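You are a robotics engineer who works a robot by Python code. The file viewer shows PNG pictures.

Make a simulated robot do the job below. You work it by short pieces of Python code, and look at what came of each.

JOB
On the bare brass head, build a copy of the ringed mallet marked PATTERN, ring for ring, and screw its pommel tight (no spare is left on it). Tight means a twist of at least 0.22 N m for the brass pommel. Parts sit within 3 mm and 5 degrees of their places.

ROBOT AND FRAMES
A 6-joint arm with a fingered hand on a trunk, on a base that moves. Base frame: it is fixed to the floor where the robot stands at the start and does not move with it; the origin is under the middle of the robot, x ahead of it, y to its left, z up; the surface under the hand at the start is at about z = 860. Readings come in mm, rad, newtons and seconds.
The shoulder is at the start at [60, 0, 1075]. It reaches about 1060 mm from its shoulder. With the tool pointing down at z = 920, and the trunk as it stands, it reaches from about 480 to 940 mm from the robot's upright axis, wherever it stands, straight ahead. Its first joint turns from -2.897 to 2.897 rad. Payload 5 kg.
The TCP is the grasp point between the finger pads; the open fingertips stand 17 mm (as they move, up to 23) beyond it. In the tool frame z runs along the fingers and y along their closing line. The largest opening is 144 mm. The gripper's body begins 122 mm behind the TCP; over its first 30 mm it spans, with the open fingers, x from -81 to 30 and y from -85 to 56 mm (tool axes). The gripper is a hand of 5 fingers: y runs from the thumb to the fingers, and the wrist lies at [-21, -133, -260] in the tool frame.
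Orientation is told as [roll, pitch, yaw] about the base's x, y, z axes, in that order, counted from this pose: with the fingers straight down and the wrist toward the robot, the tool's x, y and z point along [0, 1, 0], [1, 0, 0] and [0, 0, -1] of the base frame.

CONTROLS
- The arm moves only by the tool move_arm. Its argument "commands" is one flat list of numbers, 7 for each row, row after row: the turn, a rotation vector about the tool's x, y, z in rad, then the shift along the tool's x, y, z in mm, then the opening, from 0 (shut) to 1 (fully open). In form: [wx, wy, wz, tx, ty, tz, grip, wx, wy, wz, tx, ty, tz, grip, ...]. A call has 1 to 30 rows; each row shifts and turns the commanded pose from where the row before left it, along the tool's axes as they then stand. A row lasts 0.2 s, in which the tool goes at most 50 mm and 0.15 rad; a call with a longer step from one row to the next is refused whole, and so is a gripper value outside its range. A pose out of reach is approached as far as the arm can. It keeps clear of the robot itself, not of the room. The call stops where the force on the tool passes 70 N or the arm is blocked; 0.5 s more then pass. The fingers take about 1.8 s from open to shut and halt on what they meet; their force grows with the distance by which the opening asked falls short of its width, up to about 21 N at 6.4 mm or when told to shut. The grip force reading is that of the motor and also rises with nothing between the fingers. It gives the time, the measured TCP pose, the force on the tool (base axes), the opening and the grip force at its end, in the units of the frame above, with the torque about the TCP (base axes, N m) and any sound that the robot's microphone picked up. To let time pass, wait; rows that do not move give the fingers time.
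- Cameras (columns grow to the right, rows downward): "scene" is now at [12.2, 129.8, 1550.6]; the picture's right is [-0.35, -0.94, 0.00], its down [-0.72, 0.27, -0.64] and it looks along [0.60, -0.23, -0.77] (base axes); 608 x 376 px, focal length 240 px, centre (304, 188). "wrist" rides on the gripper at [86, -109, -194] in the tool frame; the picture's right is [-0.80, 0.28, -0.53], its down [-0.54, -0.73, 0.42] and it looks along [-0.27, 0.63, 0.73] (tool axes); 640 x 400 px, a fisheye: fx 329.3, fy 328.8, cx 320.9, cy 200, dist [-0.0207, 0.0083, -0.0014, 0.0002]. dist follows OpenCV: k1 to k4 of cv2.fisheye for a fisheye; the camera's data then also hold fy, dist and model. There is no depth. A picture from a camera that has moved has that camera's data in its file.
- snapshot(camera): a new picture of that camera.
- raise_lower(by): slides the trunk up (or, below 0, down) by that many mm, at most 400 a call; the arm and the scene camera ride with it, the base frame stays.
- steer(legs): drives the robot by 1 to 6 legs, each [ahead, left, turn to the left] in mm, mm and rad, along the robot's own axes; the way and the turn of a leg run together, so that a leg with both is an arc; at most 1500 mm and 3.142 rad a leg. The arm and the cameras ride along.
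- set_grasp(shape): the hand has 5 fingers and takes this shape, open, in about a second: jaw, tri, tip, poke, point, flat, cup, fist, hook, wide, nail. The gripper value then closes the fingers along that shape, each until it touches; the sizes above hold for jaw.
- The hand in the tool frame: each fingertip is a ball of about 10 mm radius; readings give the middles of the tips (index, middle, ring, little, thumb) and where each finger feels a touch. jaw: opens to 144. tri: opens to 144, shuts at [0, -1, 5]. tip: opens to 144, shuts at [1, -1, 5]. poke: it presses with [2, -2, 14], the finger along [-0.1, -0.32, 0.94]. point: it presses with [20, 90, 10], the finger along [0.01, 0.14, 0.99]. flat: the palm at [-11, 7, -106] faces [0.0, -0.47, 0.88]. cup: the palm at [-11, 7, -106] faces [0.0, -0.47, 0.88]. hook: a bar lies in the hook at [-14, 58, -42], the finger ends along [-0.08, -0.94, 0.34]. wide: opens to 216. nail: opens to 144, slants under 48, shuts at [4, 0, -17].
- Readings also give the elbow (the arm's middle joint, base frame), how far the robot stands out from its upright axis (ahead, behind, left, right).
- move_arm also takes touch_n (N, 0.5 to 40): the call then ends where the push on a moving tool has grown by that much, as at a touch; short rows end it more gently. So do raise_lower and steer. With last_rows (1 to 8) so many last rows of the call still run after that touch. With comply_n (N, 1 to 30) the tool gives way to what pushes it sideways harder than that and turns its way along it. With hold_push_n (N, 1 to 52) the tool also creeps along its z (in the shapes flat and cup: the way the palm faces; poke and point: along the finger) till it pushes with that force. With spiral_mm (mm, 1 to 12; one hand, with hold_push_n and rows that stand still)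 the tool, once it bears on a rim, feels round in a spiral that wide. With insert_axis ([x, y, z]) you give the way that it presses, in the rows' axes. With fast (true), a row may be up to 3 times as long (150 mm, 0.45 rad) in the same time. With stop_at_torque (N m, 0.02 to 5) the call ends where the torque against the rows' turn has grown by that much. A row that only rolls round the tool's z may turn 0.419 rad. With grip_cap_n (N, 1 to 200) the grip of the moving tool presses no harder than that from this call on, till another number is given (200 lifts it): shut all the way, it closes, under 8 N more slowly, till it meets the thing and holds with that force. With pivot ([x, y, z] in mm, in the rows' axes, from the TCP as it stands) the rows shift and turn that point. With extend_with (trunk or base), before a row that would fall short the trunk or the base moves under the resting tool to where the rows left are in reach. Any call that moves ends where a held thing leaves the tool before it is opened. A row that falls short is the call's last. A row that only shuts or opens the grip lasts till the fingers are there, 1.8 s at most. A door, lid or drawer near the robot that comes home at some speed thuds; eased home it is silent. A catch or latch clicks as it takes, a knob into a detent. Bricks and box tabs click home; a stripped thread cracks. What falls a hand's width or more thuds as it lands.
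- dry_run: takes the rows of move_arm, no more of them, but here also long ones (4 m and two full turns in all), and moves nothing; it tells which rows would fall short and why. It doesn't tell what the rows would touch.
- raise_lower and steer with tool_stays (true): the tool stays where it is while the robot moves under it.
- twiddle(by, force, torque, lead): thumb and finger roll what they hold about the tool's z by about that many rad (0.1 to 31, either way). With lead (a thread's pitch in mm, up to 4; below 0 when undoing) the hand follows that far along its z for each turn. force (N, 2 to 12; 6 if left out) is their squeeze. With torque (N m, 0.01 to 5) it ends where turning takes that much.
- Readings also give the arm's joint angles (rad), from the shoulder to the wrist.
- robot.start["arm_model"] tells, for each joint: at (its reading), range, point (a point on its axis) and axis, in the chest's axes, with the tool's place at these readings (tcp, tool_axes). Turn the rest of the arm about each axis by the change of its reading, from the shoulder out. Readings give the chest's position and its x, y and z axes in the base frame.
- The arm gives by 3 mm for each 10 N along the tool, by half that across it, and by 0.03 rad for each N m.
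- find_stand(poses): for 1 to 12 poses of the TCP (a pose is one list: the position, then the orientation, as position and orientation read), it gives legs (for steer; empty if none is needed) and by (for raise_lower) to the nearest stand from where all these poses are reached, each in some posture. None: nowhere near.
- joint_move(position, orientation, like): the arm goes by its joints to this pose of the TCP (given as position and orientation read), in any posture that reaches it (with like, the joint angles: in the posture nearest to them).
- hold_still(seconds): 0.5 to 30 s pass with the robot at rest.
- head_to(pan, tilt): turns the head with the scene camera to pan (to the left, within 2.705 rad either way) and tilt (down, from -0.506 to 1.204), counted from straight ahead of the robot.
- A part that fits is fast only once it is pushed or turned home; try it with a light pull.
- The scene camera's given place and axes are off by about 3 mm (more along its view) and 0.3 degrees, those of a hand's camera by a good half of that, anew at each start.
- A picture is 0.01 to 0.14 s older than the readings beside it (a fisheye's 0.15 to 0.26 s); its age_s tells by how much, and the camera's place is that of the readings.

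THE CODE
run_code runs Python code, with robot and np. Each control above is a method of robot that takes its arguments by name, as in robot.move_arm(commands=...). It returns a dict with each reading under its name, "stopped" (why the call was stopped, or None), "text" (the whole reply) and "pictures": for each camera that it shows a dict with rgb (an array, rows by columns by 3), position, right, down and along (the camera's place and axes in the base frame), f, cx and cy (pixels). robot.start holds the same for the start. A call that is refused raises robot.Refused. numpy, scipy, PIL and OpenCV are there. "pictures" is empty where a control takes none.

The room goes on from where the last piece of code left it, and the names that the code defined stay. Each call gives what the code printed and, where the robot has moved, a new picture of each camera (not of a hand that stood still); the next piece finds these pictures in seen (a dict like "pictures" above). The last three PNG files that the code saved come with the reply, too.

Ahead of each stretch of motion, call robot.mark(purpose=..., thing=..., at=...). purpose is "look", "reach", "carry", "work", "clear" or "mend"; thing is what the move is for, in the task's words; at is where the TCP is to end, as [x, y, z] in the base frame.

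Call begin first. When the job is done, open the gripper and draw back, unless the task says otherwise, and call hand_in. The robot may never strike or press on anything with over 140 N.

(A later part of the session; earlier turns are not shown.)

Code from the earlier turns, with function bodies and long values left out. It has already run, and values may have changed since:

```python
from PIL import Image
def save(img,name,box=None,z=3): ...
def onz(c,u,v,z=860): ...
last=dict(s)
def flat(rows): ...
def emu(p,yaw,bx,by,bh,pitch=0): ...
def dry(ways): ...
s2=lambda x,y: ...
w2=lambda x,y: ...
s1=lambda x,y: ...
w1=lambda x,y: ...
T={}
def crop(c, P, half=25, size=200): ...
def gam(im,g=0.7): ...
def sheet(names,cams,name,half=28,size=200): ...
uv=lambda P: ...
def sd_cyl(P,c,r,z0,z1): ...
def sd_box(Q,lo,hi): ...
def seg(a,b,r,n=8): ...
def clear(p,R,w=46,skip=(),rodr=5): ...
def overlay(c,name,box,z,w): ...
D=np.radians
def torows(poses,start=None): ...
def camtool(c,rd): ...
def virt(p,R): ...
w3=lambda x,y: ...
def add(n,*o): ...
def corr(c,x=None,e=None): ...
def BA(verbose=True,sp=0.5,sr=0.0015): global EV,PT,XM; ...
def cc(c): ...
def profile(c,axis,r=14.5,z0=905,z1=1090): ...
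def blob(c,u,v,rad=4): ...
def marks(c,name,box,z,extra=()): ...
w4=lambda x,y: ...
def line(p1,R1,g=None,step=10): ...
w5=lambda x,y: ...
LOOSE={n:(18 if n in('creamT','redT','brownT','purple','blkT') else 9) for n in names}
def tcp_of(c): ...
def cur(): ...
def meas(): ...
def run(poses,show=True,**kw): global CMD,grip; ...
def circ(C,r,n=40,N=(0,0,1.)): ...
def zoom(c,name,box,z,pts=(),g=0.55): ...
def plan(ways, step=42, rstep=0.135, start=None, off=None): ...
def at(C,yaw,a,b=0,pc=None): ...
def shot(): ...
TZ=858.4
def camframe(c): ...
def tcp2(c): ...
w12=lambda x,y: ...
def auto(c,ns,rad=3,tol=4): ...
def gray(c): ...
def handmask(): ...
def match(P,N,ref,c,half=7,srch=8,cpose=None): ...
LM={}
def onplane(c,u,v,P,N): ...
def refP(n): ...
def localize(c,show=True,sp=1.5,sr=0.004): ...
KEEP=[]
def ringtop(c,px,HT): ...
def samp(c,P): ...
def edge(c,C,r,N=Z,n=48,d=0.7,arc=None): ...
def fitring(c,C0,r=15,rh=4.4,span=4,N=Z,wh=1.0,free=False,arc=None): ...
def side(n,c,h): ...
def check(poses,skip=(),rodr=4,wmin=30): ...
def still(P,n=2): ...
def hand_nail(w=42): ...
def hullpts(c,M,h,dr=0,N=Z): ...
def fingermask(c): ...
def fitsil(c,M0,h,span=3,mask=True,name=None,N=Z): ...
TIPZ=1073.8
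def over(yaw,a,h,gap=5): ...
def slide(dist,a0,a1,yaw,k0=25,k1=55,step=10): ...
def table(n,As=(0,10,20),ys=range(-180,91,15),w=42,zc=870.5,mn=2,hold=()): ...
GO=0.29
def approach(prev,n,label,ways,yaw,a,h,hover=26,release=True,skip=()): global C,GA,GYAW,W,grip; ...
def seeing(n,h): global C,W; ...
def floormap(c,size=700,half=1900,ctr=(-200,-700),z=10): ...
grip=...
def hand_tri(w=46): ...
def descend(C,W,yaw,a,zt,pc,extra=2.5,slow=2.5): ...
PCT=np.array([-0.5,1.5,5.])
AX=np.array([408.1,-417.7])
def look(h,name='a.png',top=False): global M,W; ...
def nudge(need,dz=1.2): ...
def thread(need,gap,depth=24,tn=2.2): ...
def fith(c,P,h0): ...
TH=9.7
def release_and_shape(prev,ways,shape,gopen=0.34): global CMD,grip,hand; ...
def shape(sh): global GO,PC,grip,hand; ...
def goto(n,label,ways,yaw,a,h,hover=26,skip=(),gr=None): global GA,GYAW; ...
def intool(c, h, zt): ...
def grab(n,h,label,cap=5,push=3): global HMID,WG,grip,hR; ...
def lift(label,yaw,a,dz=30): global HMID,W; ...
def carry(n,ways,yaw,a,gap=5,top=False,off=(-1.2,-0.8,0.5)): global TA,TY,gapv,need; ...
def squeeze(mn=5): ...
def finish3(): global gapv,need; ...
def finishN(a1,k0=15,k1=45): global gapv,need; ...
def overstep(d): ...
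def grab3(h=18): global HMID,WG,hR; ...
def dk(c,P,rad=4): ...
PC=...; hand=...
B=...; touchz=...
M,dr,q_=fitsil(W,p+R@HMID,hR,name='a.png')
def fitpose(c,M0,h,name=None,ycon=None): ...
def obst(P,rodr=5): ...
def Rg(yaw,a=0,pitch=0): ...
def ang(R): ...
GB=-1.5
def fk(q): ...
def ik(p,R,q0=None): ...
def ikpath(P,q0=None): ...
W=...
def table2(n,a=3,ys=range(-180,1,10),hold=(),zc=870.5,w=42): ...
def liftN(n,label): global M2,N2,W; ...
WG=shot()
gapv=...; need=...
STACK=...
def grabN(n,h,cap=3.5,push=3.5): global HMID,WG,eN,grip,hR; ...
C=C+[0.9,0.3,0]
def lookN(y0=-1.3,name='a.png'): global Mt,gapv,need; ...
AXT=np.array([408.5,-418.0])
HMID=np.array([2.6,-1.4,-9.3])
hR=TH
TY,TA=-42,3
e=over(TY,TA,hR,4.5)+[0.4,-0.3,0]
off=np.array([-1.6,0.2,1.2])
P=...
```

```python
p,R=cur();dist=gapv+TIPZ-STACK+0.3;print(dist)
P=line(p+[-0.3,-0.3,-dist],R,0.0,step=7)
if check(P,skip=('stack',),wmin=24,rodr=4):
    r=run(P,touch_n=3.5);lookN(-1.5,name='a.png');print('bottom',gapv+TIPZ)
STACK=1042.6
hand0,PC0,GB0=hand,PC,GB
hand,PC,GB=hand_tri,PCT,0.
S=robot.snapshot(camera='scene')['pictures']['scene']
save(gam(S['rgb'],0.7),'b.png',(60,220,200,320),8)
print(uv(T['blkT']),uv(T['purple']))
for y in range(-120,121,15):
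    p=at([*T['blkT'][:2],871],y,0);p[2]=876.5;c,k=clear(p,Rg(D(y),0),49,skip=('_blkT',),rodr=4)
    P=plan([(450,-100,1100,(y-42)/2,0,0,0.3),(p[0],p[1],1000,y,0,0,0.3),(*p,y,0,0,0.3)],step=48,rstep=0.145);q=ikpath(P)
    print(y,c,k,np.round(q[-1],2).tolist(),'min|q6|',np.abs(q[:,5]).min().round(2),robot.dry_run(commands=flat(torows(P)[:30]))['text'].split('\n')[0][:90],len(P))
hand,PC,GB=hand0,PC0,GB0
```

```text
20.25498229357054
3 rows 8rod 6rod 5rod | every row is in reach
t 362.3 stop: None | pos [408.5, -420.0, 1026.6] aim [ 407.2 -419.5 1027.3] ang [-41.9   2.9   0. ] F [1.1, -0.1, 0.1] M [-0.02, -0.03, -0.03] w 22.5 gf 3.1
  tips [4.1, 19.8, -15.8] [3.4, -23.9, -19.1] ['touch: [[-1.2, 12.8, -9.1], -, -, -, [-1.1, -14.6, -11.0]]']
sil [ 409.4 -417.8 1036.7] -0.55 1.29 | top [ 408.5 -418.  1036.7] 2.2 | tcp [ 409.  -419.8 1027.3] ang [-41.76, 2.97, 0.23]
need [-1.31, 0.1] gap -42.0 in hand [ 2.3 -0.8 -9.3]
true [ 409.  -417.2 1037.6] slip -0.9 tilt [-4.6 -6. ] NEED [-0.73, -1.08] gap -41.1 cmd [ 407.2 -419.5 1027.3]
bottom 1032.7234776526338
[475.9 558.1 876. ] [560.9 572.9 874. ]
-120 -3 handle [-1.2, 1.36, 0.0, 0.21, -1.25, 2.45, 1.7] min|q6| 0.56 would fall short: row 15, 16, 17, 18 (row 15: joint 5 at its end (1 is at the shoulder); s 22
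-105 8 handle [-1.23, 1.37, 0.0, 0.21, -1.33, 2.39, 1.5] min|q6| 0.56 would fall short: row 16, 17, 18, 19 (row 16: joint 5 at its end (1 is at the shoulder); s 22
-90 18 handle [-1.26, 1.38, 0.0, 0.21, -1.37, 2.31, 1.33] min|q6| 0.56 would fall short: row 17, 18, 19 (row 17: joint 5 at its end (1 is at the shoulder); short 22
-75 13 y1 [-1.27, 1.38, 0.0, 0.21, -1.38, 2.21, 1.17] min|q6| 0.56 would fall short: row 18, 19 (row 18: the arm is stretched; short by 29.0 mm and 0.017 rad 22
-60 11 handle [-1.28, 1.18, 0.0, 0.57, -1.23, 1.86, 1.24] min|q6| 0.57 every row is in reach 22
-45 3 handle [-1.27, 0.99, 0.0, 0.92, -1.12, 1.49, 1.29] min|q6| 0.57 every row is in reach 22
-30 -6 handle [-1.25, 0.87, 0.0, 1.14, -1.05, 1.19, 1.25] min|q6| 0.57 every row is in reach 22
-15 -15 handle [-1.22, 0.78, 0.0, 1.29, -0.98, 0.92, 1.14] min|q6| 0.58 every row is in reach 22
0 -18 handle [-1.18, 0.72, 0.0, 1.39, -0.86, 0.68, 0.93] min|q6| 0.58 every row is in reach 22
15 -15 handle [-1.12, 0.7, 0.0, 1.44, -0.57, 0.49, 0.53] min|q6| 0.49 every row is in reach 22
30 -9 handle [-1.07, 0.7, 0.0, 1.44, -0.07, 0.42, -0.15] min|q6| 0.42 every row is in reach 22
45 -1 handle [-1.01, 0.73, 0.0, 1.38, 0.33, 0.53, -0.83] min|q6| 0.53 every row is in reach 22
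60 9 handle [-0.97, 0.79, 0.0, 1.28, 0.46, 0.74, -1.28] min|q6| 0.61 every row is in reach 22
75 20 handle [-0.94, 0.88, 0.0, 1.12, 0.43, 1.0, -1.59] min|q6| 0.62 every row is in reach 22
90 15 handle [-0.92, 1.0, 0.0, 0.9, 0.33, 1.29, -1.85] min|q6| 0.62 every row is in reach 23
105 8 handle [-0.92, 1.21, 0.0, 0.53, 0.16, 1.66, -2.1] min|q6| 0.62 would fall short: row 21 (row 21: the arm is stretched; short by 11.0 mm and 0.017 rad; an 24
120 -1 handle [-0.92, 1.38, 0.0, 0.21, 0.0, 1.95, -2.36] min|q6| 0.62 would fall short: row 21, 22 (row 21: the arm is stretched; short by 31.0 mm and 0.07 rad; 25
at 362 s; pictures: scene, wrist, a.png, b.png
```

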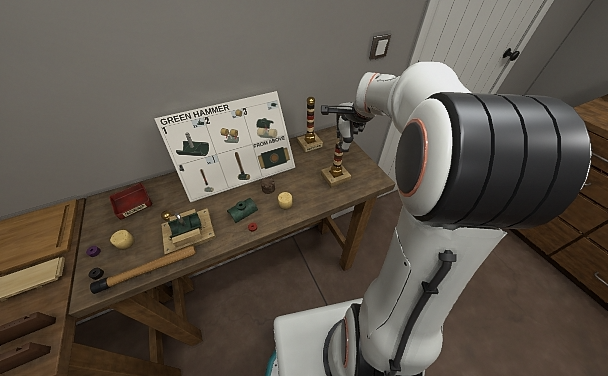

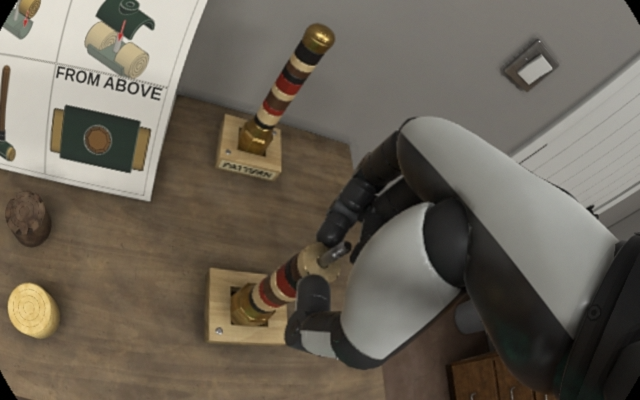

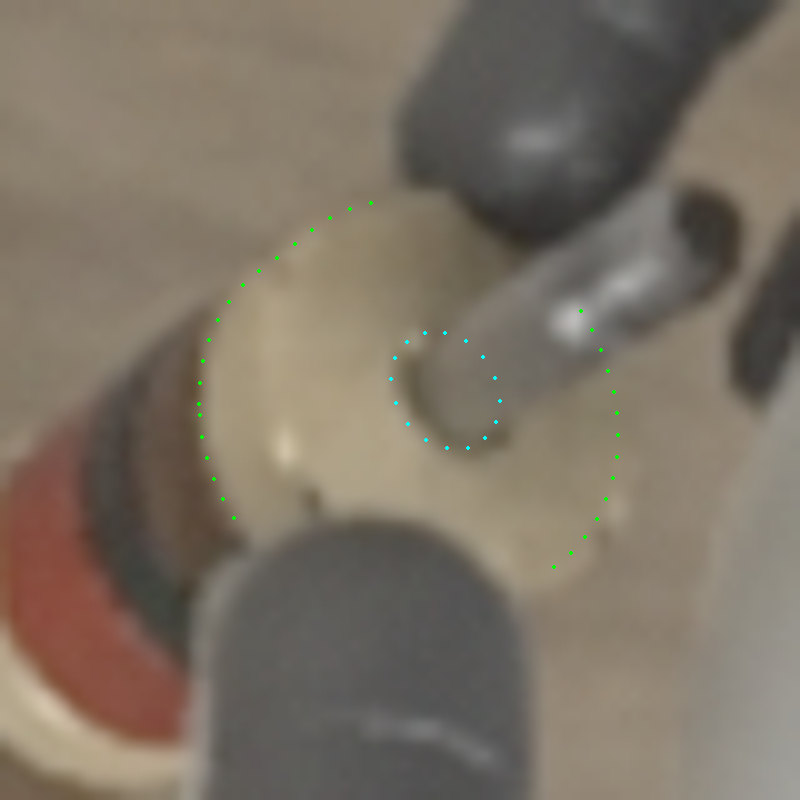

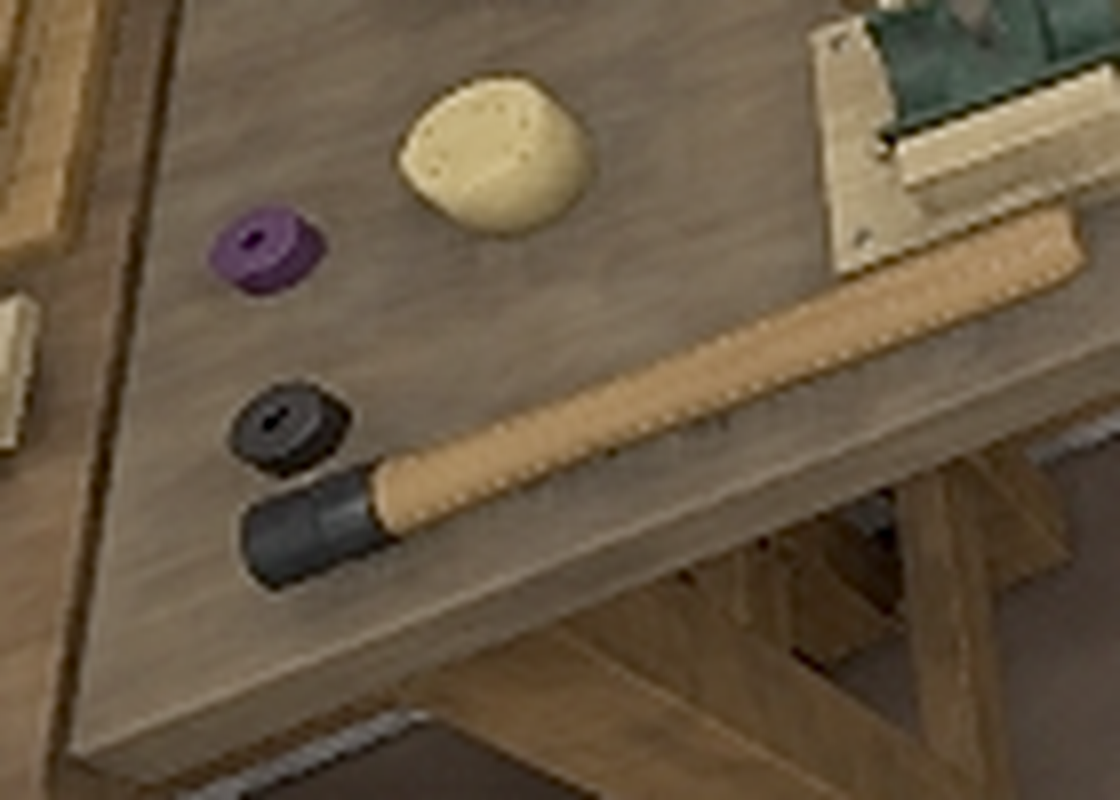

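```python
print(onz(cc(S),95.0,271.8,TZ+18),T['blkT'])
p,R=cur()
ok=release_and_shape('thin cream ring',[(p[0],p[1],1075,-42,3),(p[0]+5,p[1]+14,1112,-36,1)],'tri',gopen=0.29)
if ok:
    robot.mark(purpose='reach',thing='thick black ring',at=[627.,380.,876.])
    shape('tri');GB=0.
    GYAW,GA=76,0
    g=at([*T['blkT'][:2],870],GYAW,0);g[2]=touchz(0)+40
    P=plan([(*B(490,-100,1115),-8,0,0,0.6),(*B(470,200,1085),32,0,0,GO),(*B(474,470,1020),66,0,0,GO),(g[0]-1,g[1]-6,g[2]+32,GYAW-1,0,0,GO),(*g,GYAW,0,0,GO)],step=44,off=np.array([-1.2,0,1.5]))
    if check(P,wmin=49):
        r=run(still(P,2));seeing('blkT',18)
        zoom(W,'b.png',(160,150,480,400),3.5,np.vstack([circ(C,15),[B(446,v,873) for v in range(420,563,6)]]))
```

```text
[624.2 378.3 876.4] [627.3 380.1 876. ]
4 rows 5rod 7rod 24rod 43rod | every row is in reach
t 363.8 stop: None | pos [408.3, -419.8, 1026.6] aim [ 407.2 -419.5 1027.3] ang [-41.9   2.9   0. ] F [-0.5, 0.4, 0.2] M [0.02, -0.02, -0.03] w 40.9 gf 0.1
  tips [2.1, 31.4, -15.9] [3.0, -33.6, -17.5] ['mean force: [0.24, 0.0, 0.17]']
21 rows 59rod 63rod 94rod 123rod 157rod 193rod 195y2 195shel 180grod 147grod 121grod 105grod 98grod 98grod 97grod 100grod 113y1 101y1 76hand 45hand 30hand | every row is in reach
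t 372.3 stop: None | pos [623.2, 380.7, 912.9] aim [625.3 378.8 917.6] ang [76.1 -0.1  0.1] F [0.1, -0.8, -0.1] M [0.0, -0.03, 0.02] w 49.2 gf 0.1
  tips [12.0, 35.0, 6.5] [-0.3, -35.4, 3.9] ['mean force: [0.14, 0.47, -0.19]']
ring [625.6 379.6 876.4] 3.37 map [627.3 380.1 876. ] off [ 1.2 -1.7  4.2]
at 372 s; pictures: scene, wrist, a.png, b.png
```

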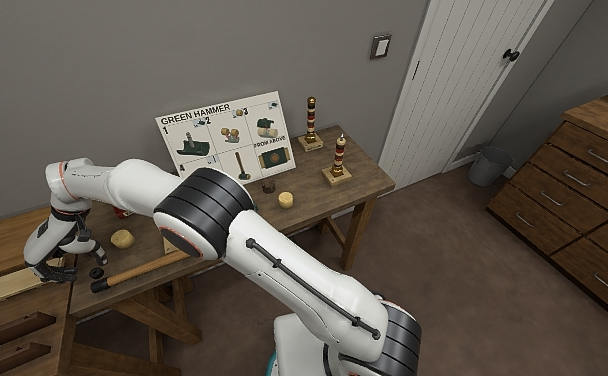

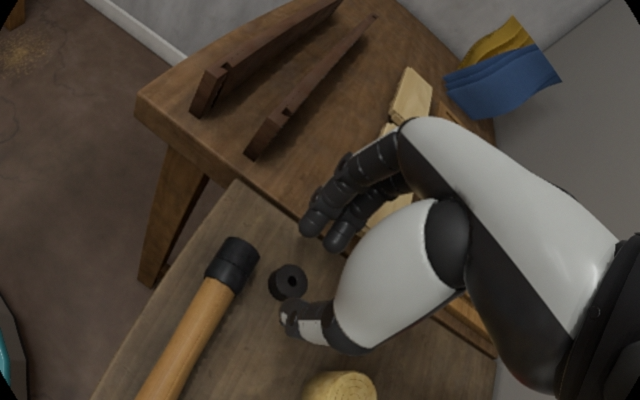

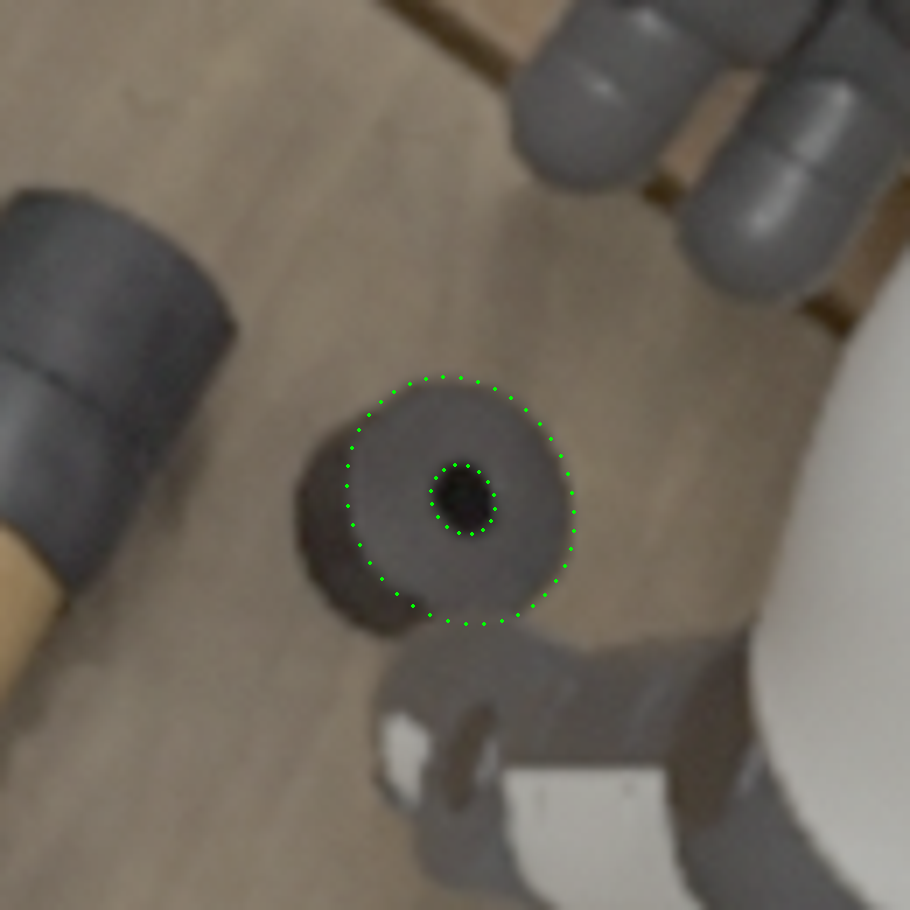

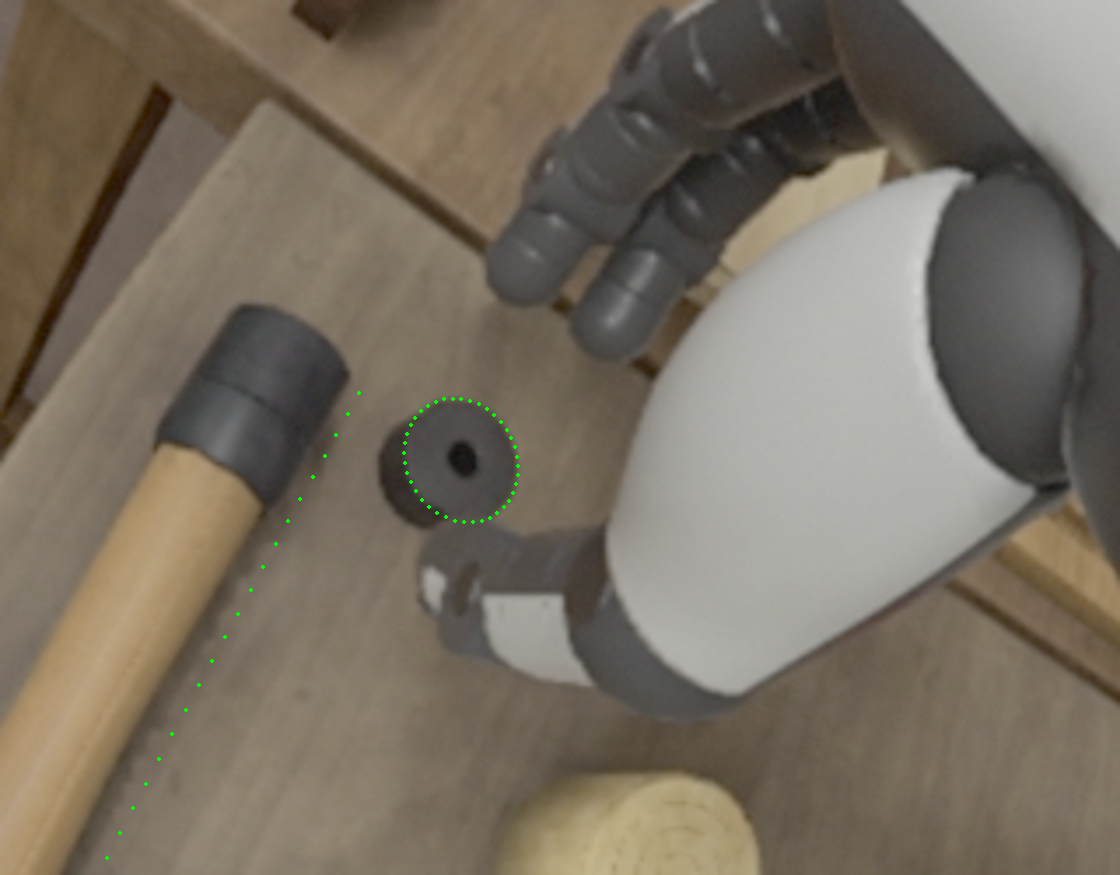

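```python
def grab3(n,h=18):
    global WG,HMID,hR
    hR=h;zt=touchz(0);P=descend(C,W,GYAW,0,zt,PCT+[0.5,0,0],extra=5,slow=3)
    if not check(P,skip=('_'+n,),wmin=49): return False
    r=run(P,touch_n=2.5)
    if not r['stopped']: print('no touch');return False
    WG=shot();EV[id(WG)]=np.zeros(6);KEEP.append(WG);m,Ct,p,R=intool(WG,h,zt);print('touch z',p[2],'in tool',m)
    if p[2]>zt+3.5: return False
    xh=np.array([-np.sin(D(GYAW)),np.cos(D(GYAW)),0]);yh=np.array([np.cos(D(GYAW)),np.sin(D(GYAW)),0])
    ex,ey=m[0]-PCT[0],m[1]-PCT[1];p,R=cur()
    if abs(ex)>1.8 or abs(ey)>3:
        d=ex*xh*0.8+ey*yh*0.7;run([(p+d+[0,0,0.6],R,grip),(p+d,R,grip)],show=False);p,R=cur()
    r=run([(p,R,0.0)]*3,grip_cap_n=9);ok=squeeze(4.5)
    WG=shot();EV[id(WG)]=np.zeros(6);KEEP.append(WG);HMID,Ct,p,R=intool(WG,h,zt);print('HMID',HMID,last['fingertips'][1],last.get('touch'))
    zoom(WG,'b.png',(265,215,365,315),8,np.vstack([circ(Ct,15),circ(Ct,4.2,16),circ(Ct-[0,0,h],15)]))
    return ok and last['gripper_width']>16 and abs(HMID[0])<3.5 and all(last['touch'][i] is not None for i in(0,1,4))
ok=grab3('blkT');print(ok)
```

```text
11 rows 26hand 23hand 21hand 21hand 21hand 21hand 21hand 21hand 21hand 21hand 21hand | every row is in reach
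t 375.4 stop: stopped in row 11: the force on the tool changed by as much as was asked; the commanded pose now lies on the row's line, as far along as the tool got | pos [623.0, 377.8, 876.4] aim [626.5 376.4 875.8] ang [76.1 -0.1  0.1] F [0.3, -0.3, 1.3] M [0.01, 0.0, 0.0] w 49.6 gf 0.2
  tips [12.0, 35.0, 6.5] [-0.3, -35.4, 3.9] ['touch: [[17.8, 35.7, 17.0], -, -, -, [6.2, -40.7, 18.2]]', "stopped in row 11: the force on the tool changed by as much as was asked; the commanded pose now lies on the row's line, as far along as the tool got"]
touch z 876.9213564381602 in tool [-0.4 -0.1  8.7]
t 376.5 stop: None | pos [623.2, 378.3, 877.4] aim [626.5 376.4 876.4] ang [76.1 -0.1  0.1] F [-0.4, 1.2, 2.1] M [-0.05, 0.01, 0.0] w 23.9 gf 0.0
  tips [11.7, 21.1, 6.1] [1.5, -25.1, 5.0] ['mean force: [-0.3, -0.42, 1.26]', 'touch: [-, [-9.1, 12.9, 5.4], -, -, [4.0, -26.0, 14.9]]']
t 377.4 stop: None | pos [623.2, 378.4, 877.2] aim [626.5 376.4 876.4] ang [76.1 -0.1  0.1] F [0.0, 0.4, 1.2] M [-0.01, 0.04, 0.01] w 21.6 gf 6.2
  tips [12.5, 18.0, 6.4] [-0.2, -23.2, 4.4] ['mean force: [-0.28, -0.25, 1.34]', 'touch: [[8.7, 11.4, 6.4], [-9.4, 12.2, 4.8], -, -, [-1.9, -14.6, 3.2]]']
HMID [-0.4 -0.4  8.7] [-11.6, 20.1, 5.2] [[8.7, 11.4, 6.4], [-9.4, 12.2, 4.8], None, None, [-1.9, -14.6, 3.2]]
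True
at 377 s; pictures: scene, wrist, b.png
```

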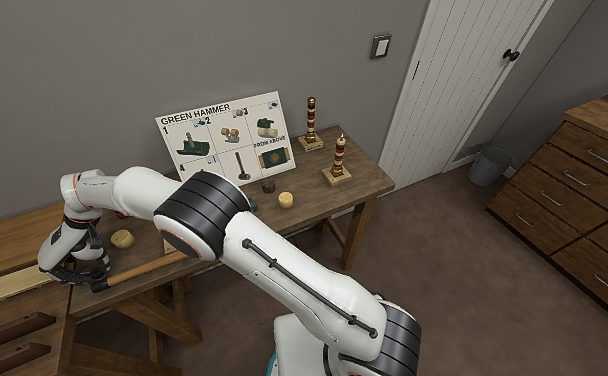

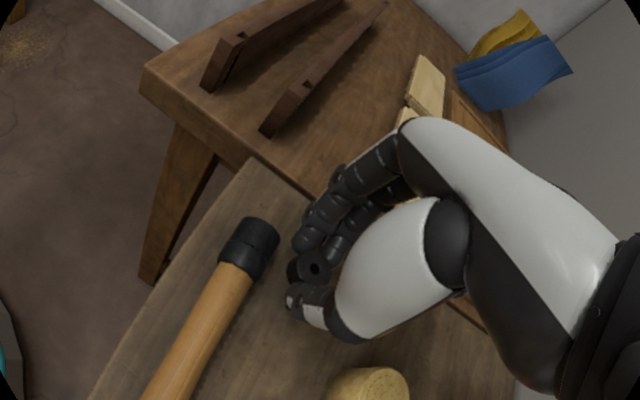

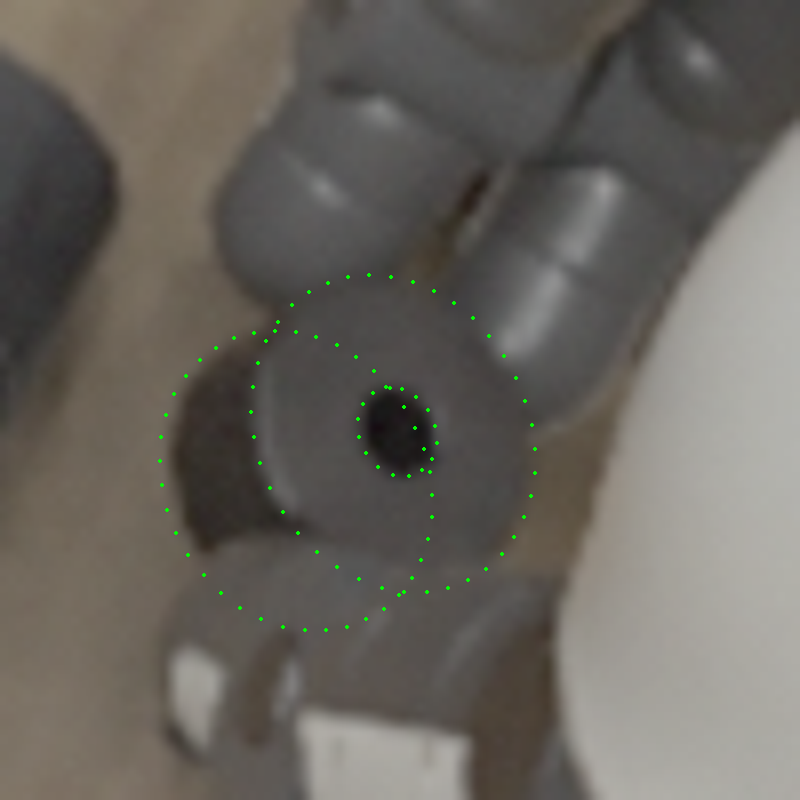

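```python
robot.mark(purpose='carry',thing='thick black ring',at=[408,-418,float(STACK+17.7)])
TY,TA=-38,0;LOOSE.pop('blkT',None);LM.pop('blkT',None)
p,R=cur();e=over(TY,0,18,4.5)+[0.5,0.1,0];off=np.array([-1.2,0.2,1.2])
P=[(p+[0,0,k],R,0.) for k in (6,20)]
P+=plan([(p[0],p[1]-8,950,74,0,0,0),(*B(474,460,1020),62,0,0,0),(*B(472,200,1085),26,0,0,0),(*B(495,-110,1122),-20,0,0,0),(e[0]+1,e[1]+6,e[2]+17,TY+1,0,0,0),(e[0],e[1],e[2]+5,TY,0,0,0)],step=44,off=off,start=(P[-1][0],R))
P.append((e+off,P[-1][1],0.0));print(len(P))
if len(P)<=28 and check(P,wmin=22):
    r=run(still(P,2))
    if r['gripper_force']>2: need,gapv=look(hR,top=True)
```

```text
25
25 rows 12hand 12hand 17hand 51hand 83y1 98y1 115y1 100grod 96grod 94grod 98grod 112grod 134grod 165grod 193shel 199shel 198y2 184rod 149rod 119rod 79rod 44rod 27rod 18rod 14rod | every row is in reach
t 383.1 stop: None | pos [405.5, -418.5, 1100.1] aim [ 408.  -417.3 1097.2] ang [-37.6   0.1   0.1] F [0.0, 0.0, -0.7] M [0.01, 0.01, -0.02] w 19.6 gf 6.1
  tips [13.1, 16.5, 5.5] [0.0, -24.3, 3.8] ['mean force: [0.12, 0.05, -0.28]', 'touch: [[9.2, 10.1, 4.6], [-10.3, 12.4, 5.9], -, -, [-2.8, -14.9, 5.0]]']
sil [ 406.2 -419.9 1089.1] -0.52 1.62 | top [ 405.7 -419.6 1089.1] 3.0 | tcp [ 407.3 -419.2 1097.8] ang [-37.51, 0.33, 0.22]
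need [2.42, 1.86] gap 6.3 in hand [-1.3 -1.1  8.7]
at 383 s; pictures: scene, wrist, a.png
```

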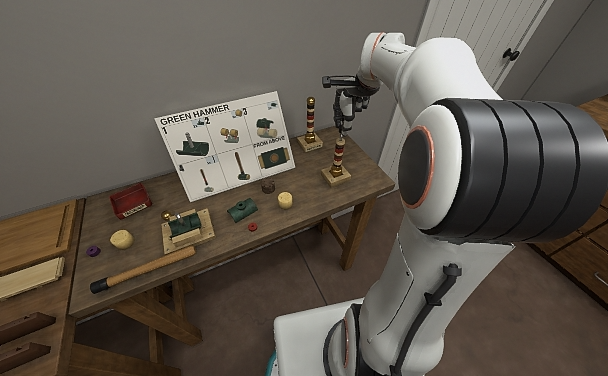

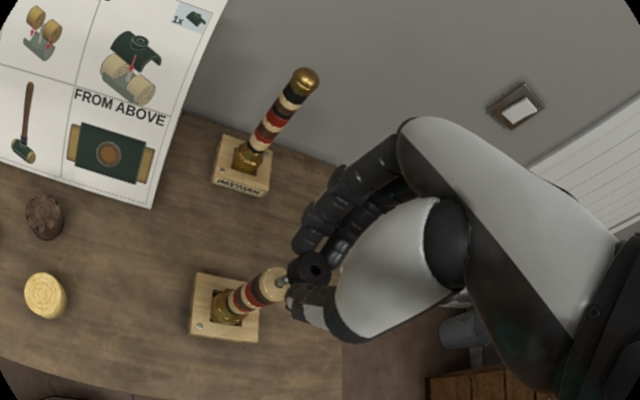

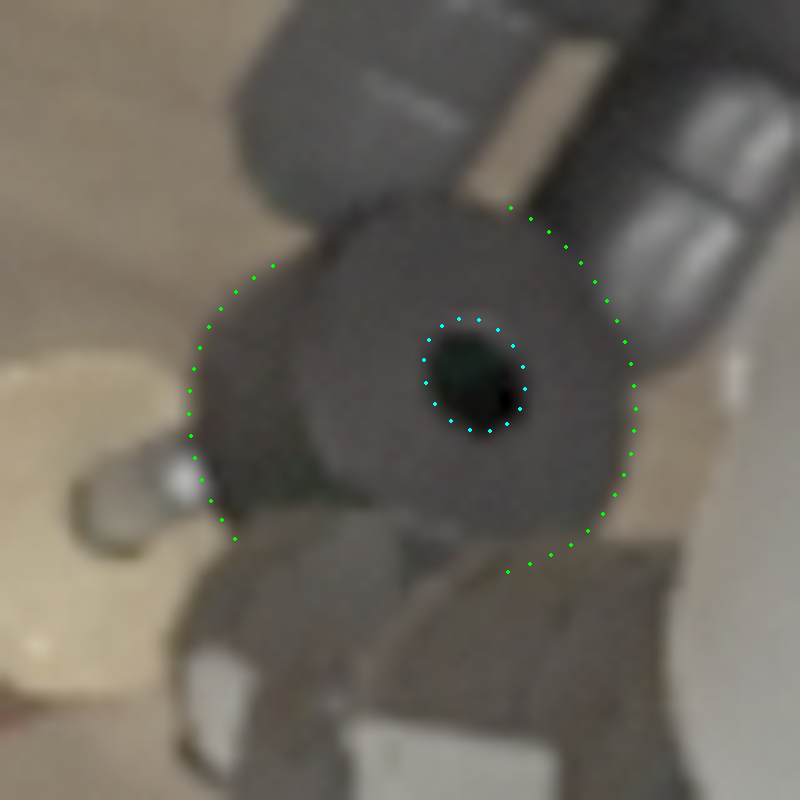

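```python
nudge([2.3,1.7],dz=3.6);need,gapv=look(hR,top=True);need=need+[0.5,0.1];print('NEED',need,cur()[0])
if np.linalg.norm(need)<1.0:
    r=thread(need*0.8,max(gapv,1.2),depth=22,tn=3);need,gapv=look(hR,top=True)
```

```text
sil [ 409.6 -417.6 1085.2] -0.47 1.59 | top [ 409.1 -417.4 1085.2] 2.8 | tcp [ 410.7 -417.  1093.9] ang [-37.49, 0.23, 0.18]
need [-0.97, -0.31] gap 2.4 in hand [-1.4 -1.1  8.7]
NEED [-0.5 -0.2] [ 410.3 -415.6 1093.6]
t 388.7 stop: stopped in row 17: the force on the tool changed by as much as was asked; the commanded pose now lies on the row's line, as far along as the tool got | pos [409.6, -416.4, 1079.4] aim [ 409.9 -415.8 1069.2] ang [-37.6   0.1  -0. ] F [-0.1, -0.3, 1.0] M [0.04, 0.01, -0.01] w 19.8 gf 8.5
  tips [11.6, 16.5, 5.4] [1.1, -23.4, 3.0] ['touch: [[8.7, 9.8, 5.1], [-10.6, 10.6, 4.6], -, -, [-2.5, -15.5, 4.3]]', "stopped in row 17: the force on the tool changed by as much as was asked; the commanded pose now lies on the row's line, as far along as the tool got"]
sil [ 410.3 -416.7 1070.4] -0.48 1.54 | top [ 410.  -416.1 1070.4] 2.6 | tcp [ 411.6 -415.9 1079.1] ang [-37.49, 0.19, 0.2]
need [-1.92, -1.57] gap -12.4 in hand [-1.2 -1.1  8.7]
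at 389 s; pictures: scene, wrist, a.png
```

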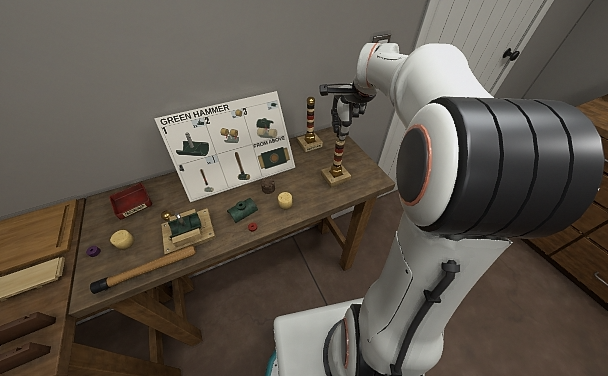

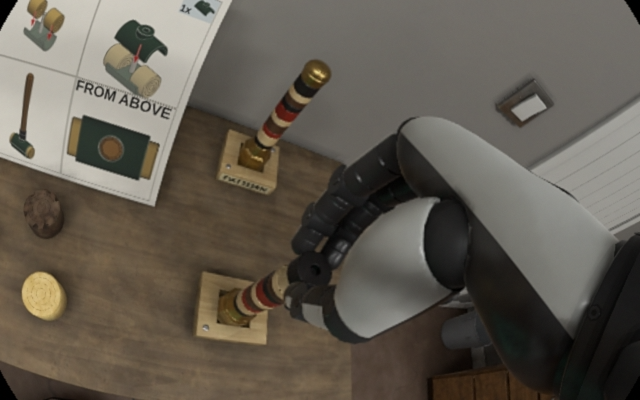

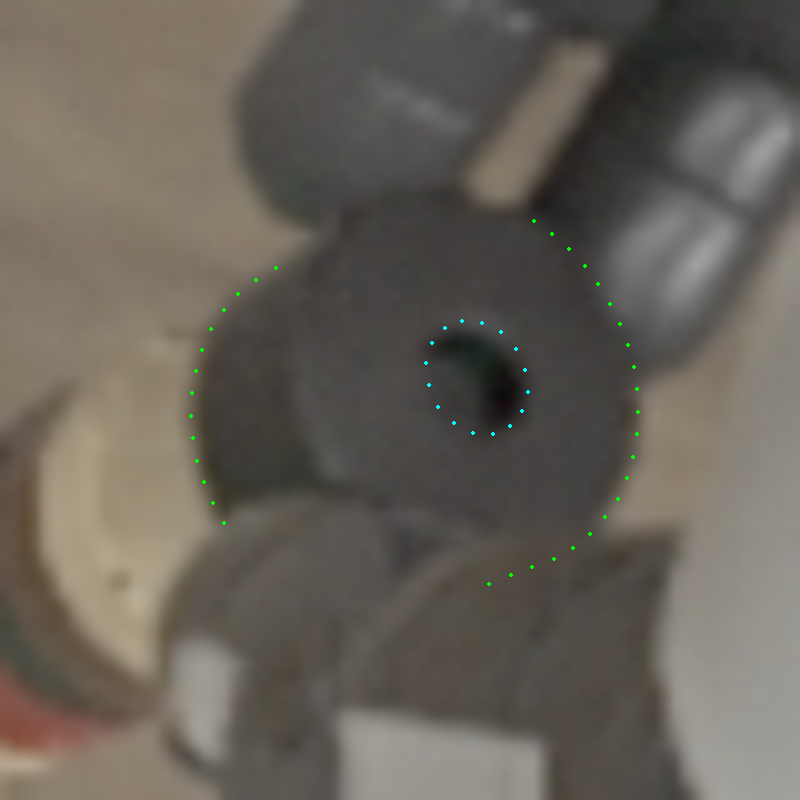

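```python
p,R=cur();q=p+[-1.1,-1.1,0]
r=run([(q+[0,0,-k],R,0) for k in (-0.3,0.3,1,1.8,2.8,4.5,8,12,15.5,17.5,18.5,19.4,20.3,21.2)],touch_n=3.5);need,gapv=look(hR,top=True);print('bottom',gapv+TIPZ)
```

```text
t 390.3 stop: stopped in row 6: the force on the tool changed by as much as was asked; the commanded pose now lies on the row's line, as far along as the tool got | pos [409.4, -417.0, 1080.2] aim [ 408.8 -416.9 1058.2] ang [-37.6   0.1  -0. ] F [0.5, -0.2, -0.6] M [0.0, 0.02, 0.02] w 18.4 gf 7.8
  tips [11.0, 17.2, 4.4] [1.5, -23.1, 5.1] ['touch: [[8.7, 11.0, 4.4], [-10.0, 11.7, 5.6], -, -, [-2.3, -15.3, 4.4]]', "stopped in row 6: the force on the tool changed by as much as was asked; the commanded pose now lies on the row's line, as far along as the tool got"]
sil [ 409.4 -417.5 1069.3] -0.54 1.56 | top [ 408.9 -416.6 1069.3] 2.3 | tcp [ 410.4 -416.6 1078. ] ang [-37.47, 0.25, 0.16]
need [-0.8, -1.11] gap -13.5 in hand [-0.9 -1.2  8.7]
bottom 1060.2983039806486
at 390 s; pictures: scene, wrist, a.png
```

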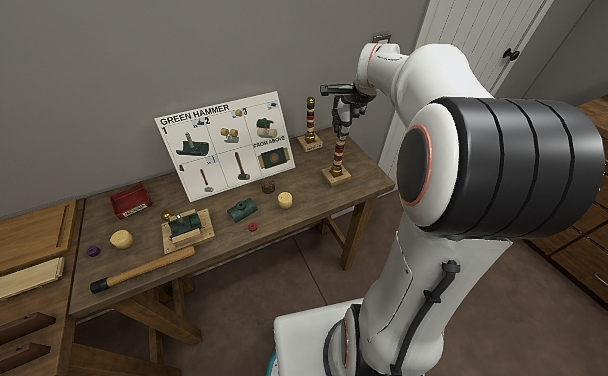

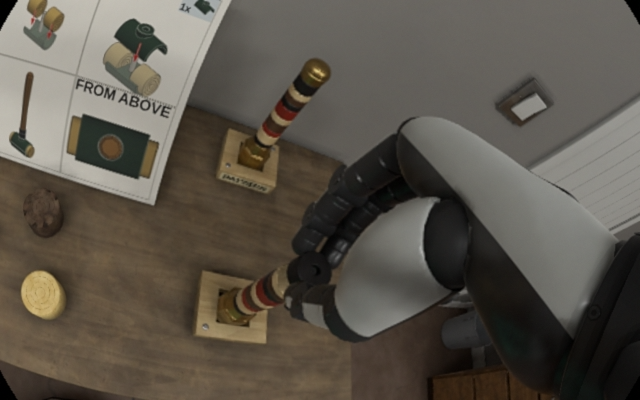

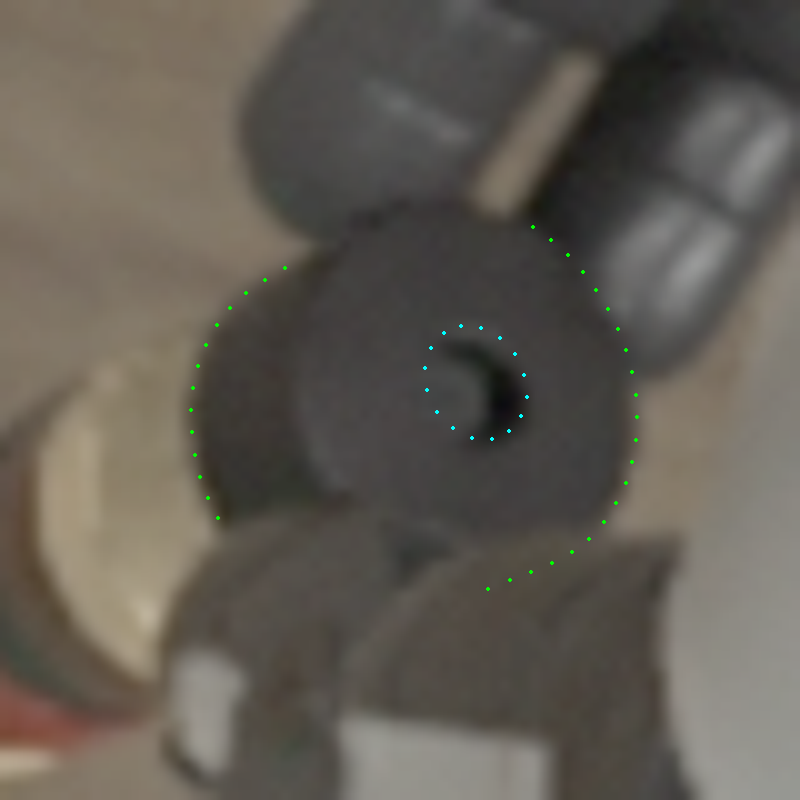

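```python
M2,N2,q2=fitpose(W,M,18,'b.png');print(M2,np.degrees(N2[:2]),q2,cur()[0])
Ls=[];
for c_ in KEEP[::-1]:
    if not any(c_ is x for x in Ls): Ls.append(c_)
    if len(Ls)==4: break
ims=[]
for c_ in Ls[::-1]:
    tip=np.r_[AX+[0.2,0.1],TIPZ]
    zoom(c_,'t.png',(262,240,342,305),8,np.vstack([circ(tip,3.0,16),circ(np.r_[tip[:2],STACK],4.3,16),circ(np.r_[tip[:2],STACK],14.6,40)]),g=0.42);ims.append(np.array(Image.open('t.png')));print(tcp2(c_)[0])
Image.fromarray(np.vstack([np.hstack(ims[:2]),np.hstack(ims[2:])])).save('a.png')
```

```text
[ 409.  -417.1 1069.3] [-0.4  2.2] 1.3173419989478257 [ 409.  -416.7 1079.7]
[ 407.3 -419.2 1097.8]
[ 410.7 -417.  1093.9]
[ 411.6 -415.9 1079.1]
[ 410.4 -416.6 1078. ]
at 390 s; pictures: b.png, t.png, a.png
```

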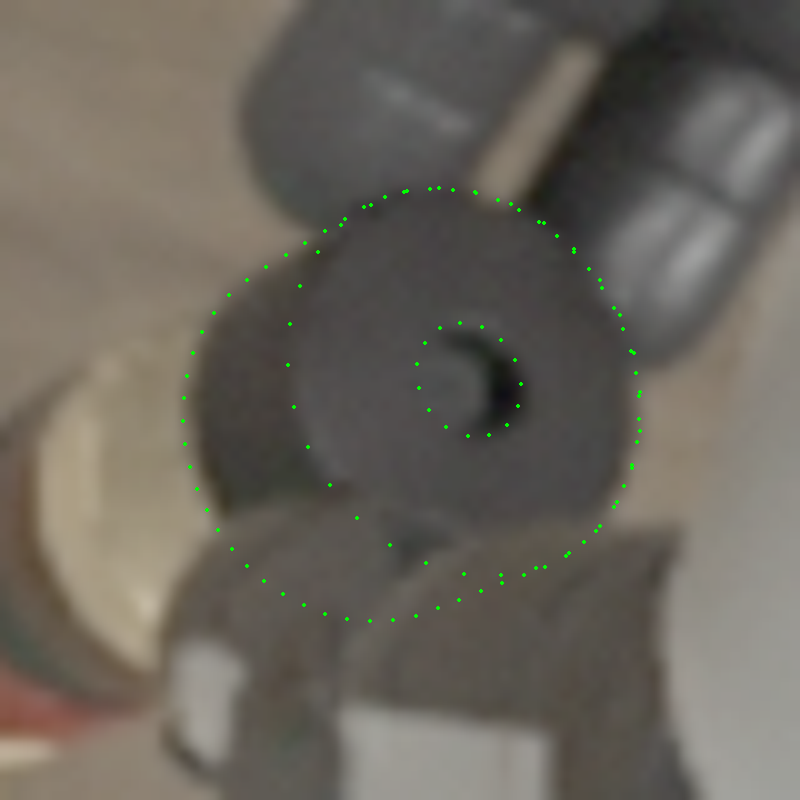

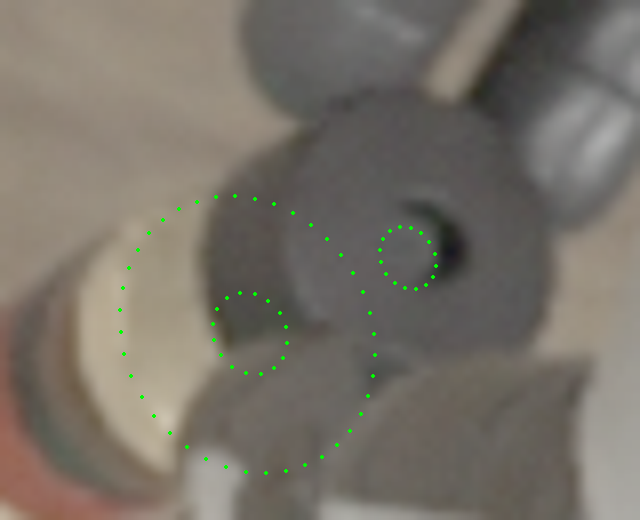

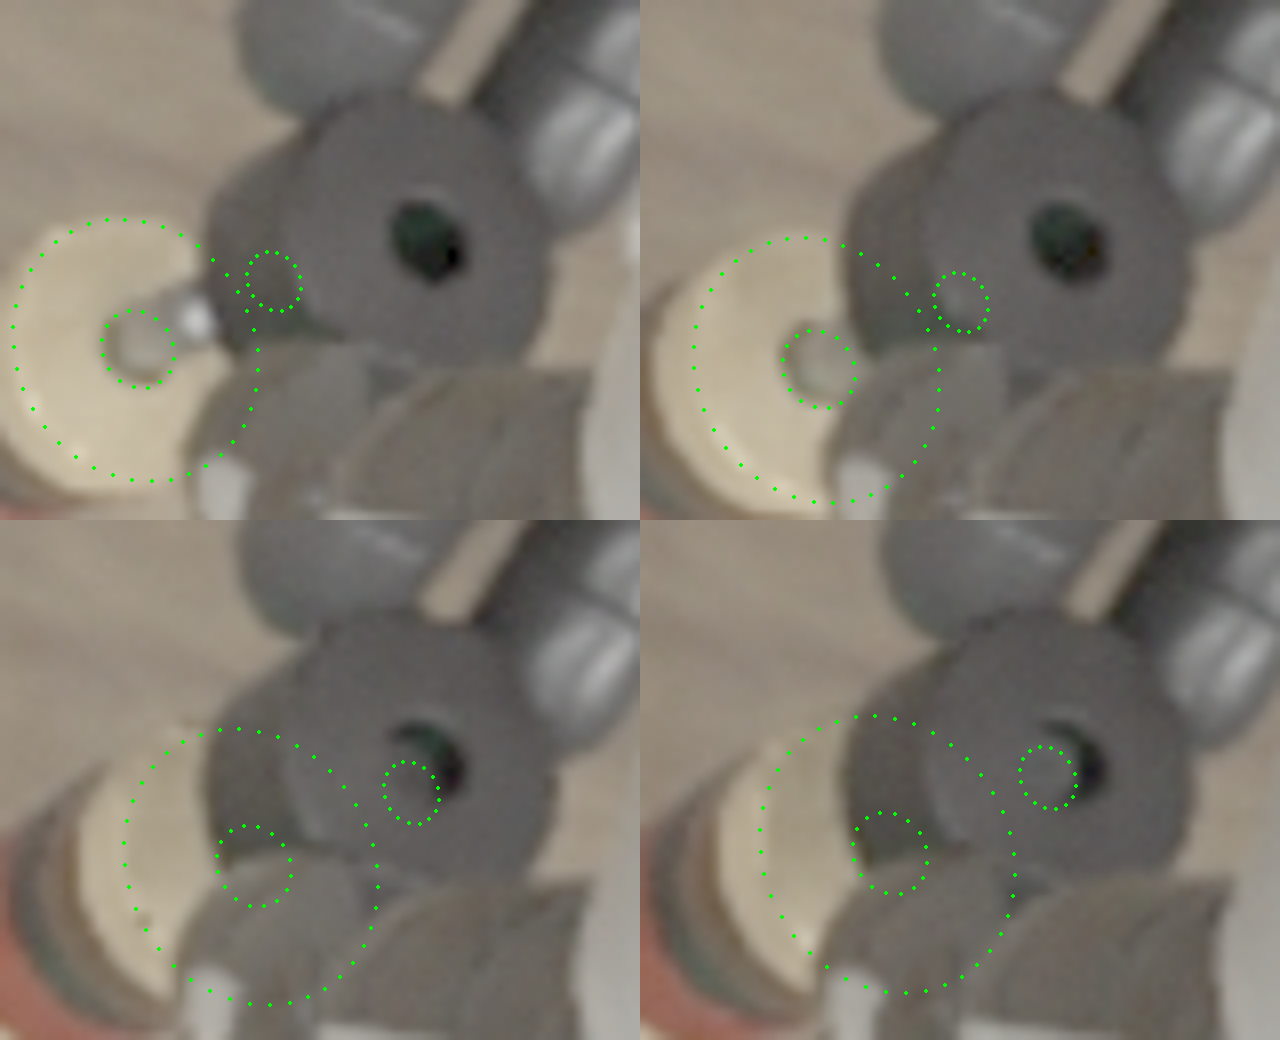

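```python
p,R=cur();q=p+[-1.3,-0.5,0]
r=run([(q+[0,0,-k],R,0) for k in (-1.0,-0.8,0,0.8,1.6,2.4,3.4,5,8,12,15.5,17.5,18.5,19.4,20.3,21.2)],touch_n=3.5);need,gapv=look(hR,top=True);print('bottom',gapv+TIPZ)
```

```text
t 392.3 stop: stopped in row 7: the force on the tool changed by as much as was asked; the commanded pose now lies on the row's line, as far along as the tool got | pos [408.0, -415.4, 1079.7] aim [ 407.7 -417.2 1058.5] ang [-37.6   0.1  -0. ] F [0.9, -0.4, -1.0] M [0.0, -0.03, -0.01] w 20.0 gf 7.6
  tips [13.7, 16.0, 4.6] [0.3, -23.2, 4.0] ['touch: [[9.4, 10.1, 4.5], [-9.8, 12.1, 5.0], -, -, [-2.0, -15.4, 3.2]]', "stopped in row 7: the force on the tool changed by as much as was asked; the commanded pose now lies on the row's line, as far along as the tool got"]
sil [ 408.4 -417.9 1070. ] -0.34 1.63 | top [ 408.1 -417.4 1070. ] 2.6 | tcp [ 409.6 -416.8 1078.7] ang [-37.49, 0.23, 0.19]
need [0.02, -0.3] gap -12.8 in hand [-1.5 -0.8  8.7]
bottom 1060.9935186073972
at 392 s; pictures: scene, wrist, a.png
```

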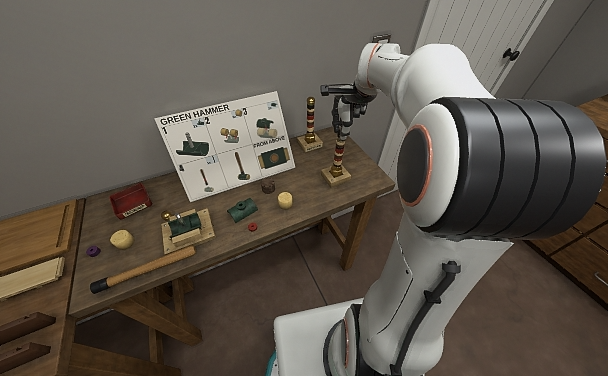

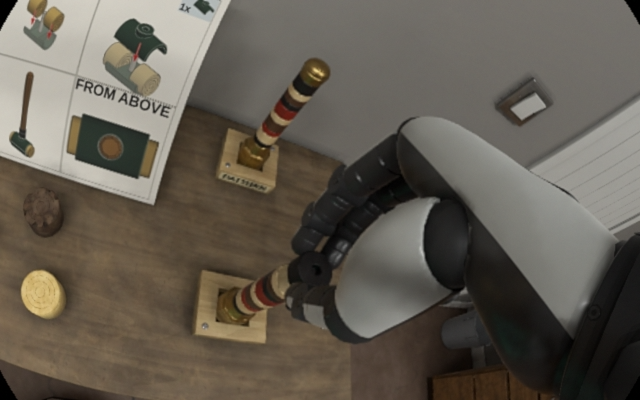

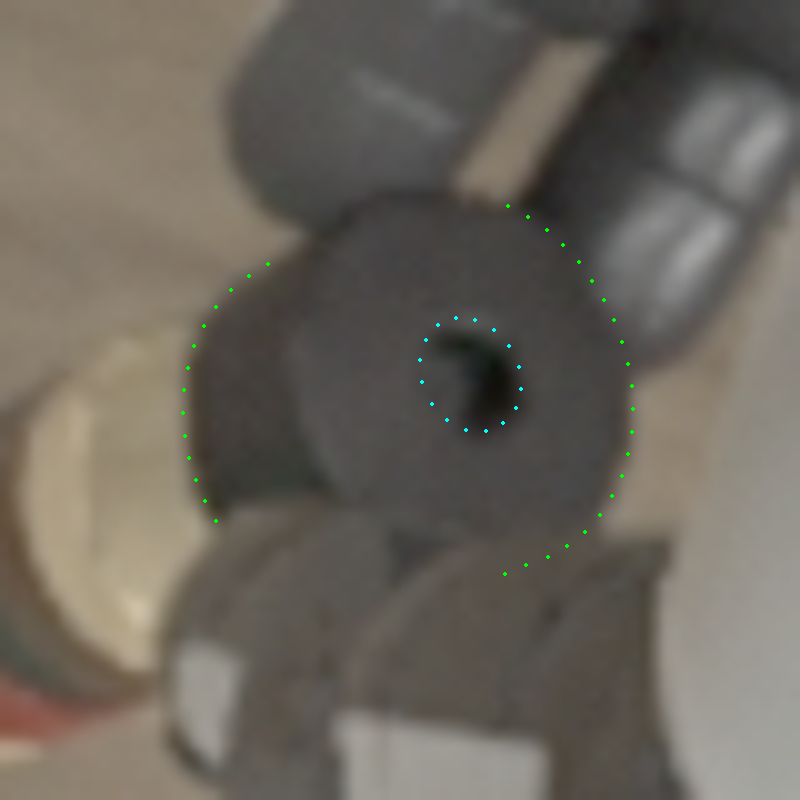

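```python
p,R=cur();c_=np.array([0.7,-0.5,0])
pts=[c_*0.5,c_,c_+[0.5,-0.5,0]]+[c_+0.9*np.array([np.cos(t),np.sin(t),0]) for t in np.linspace(-np.pi/4,-np.pi/4-2*np.pi,9)[1:]]+[c_]
r=run([(p+d,R,0) for d in pts],hold_push_n=3);need,gapv=look(hR,top=True);print('bottom',gapv+TIPZ)
```

```text
t 394.9 stop: None | pos [409.1, -417.6, 1066.6] aim [ 409.4 -417.3 1079.9] ang [-37.6   0.1   0.1] F [-0.8, 1.1, 0.1] M [0.03, 0.03, 0.01] w 20.6 gf 6.1
  tips [12.4, 18.3, 4.2] [0.3, -23.2, 4.0] ['touch: [[7.8, 10.1, 5.3], [-9.4, 12.4, 5.1], -, -, [-1.4, -14.9, 3.9]]']
sil [ 409.6 -418.7 1057.9] -0.45 1.67 | top [ 409.  -417.9 1057.9] 3.0 | tcp [ 410.6 -417.5 1066.6] ang [-37.51, 0.2, 0.28]
need [-0.88, 0.24] gap -24.9 in hand [-1.4 -1.   8.7]
bottom 1048.9176218893097
at 395 s; pictures: scene, wrist, a.png
```

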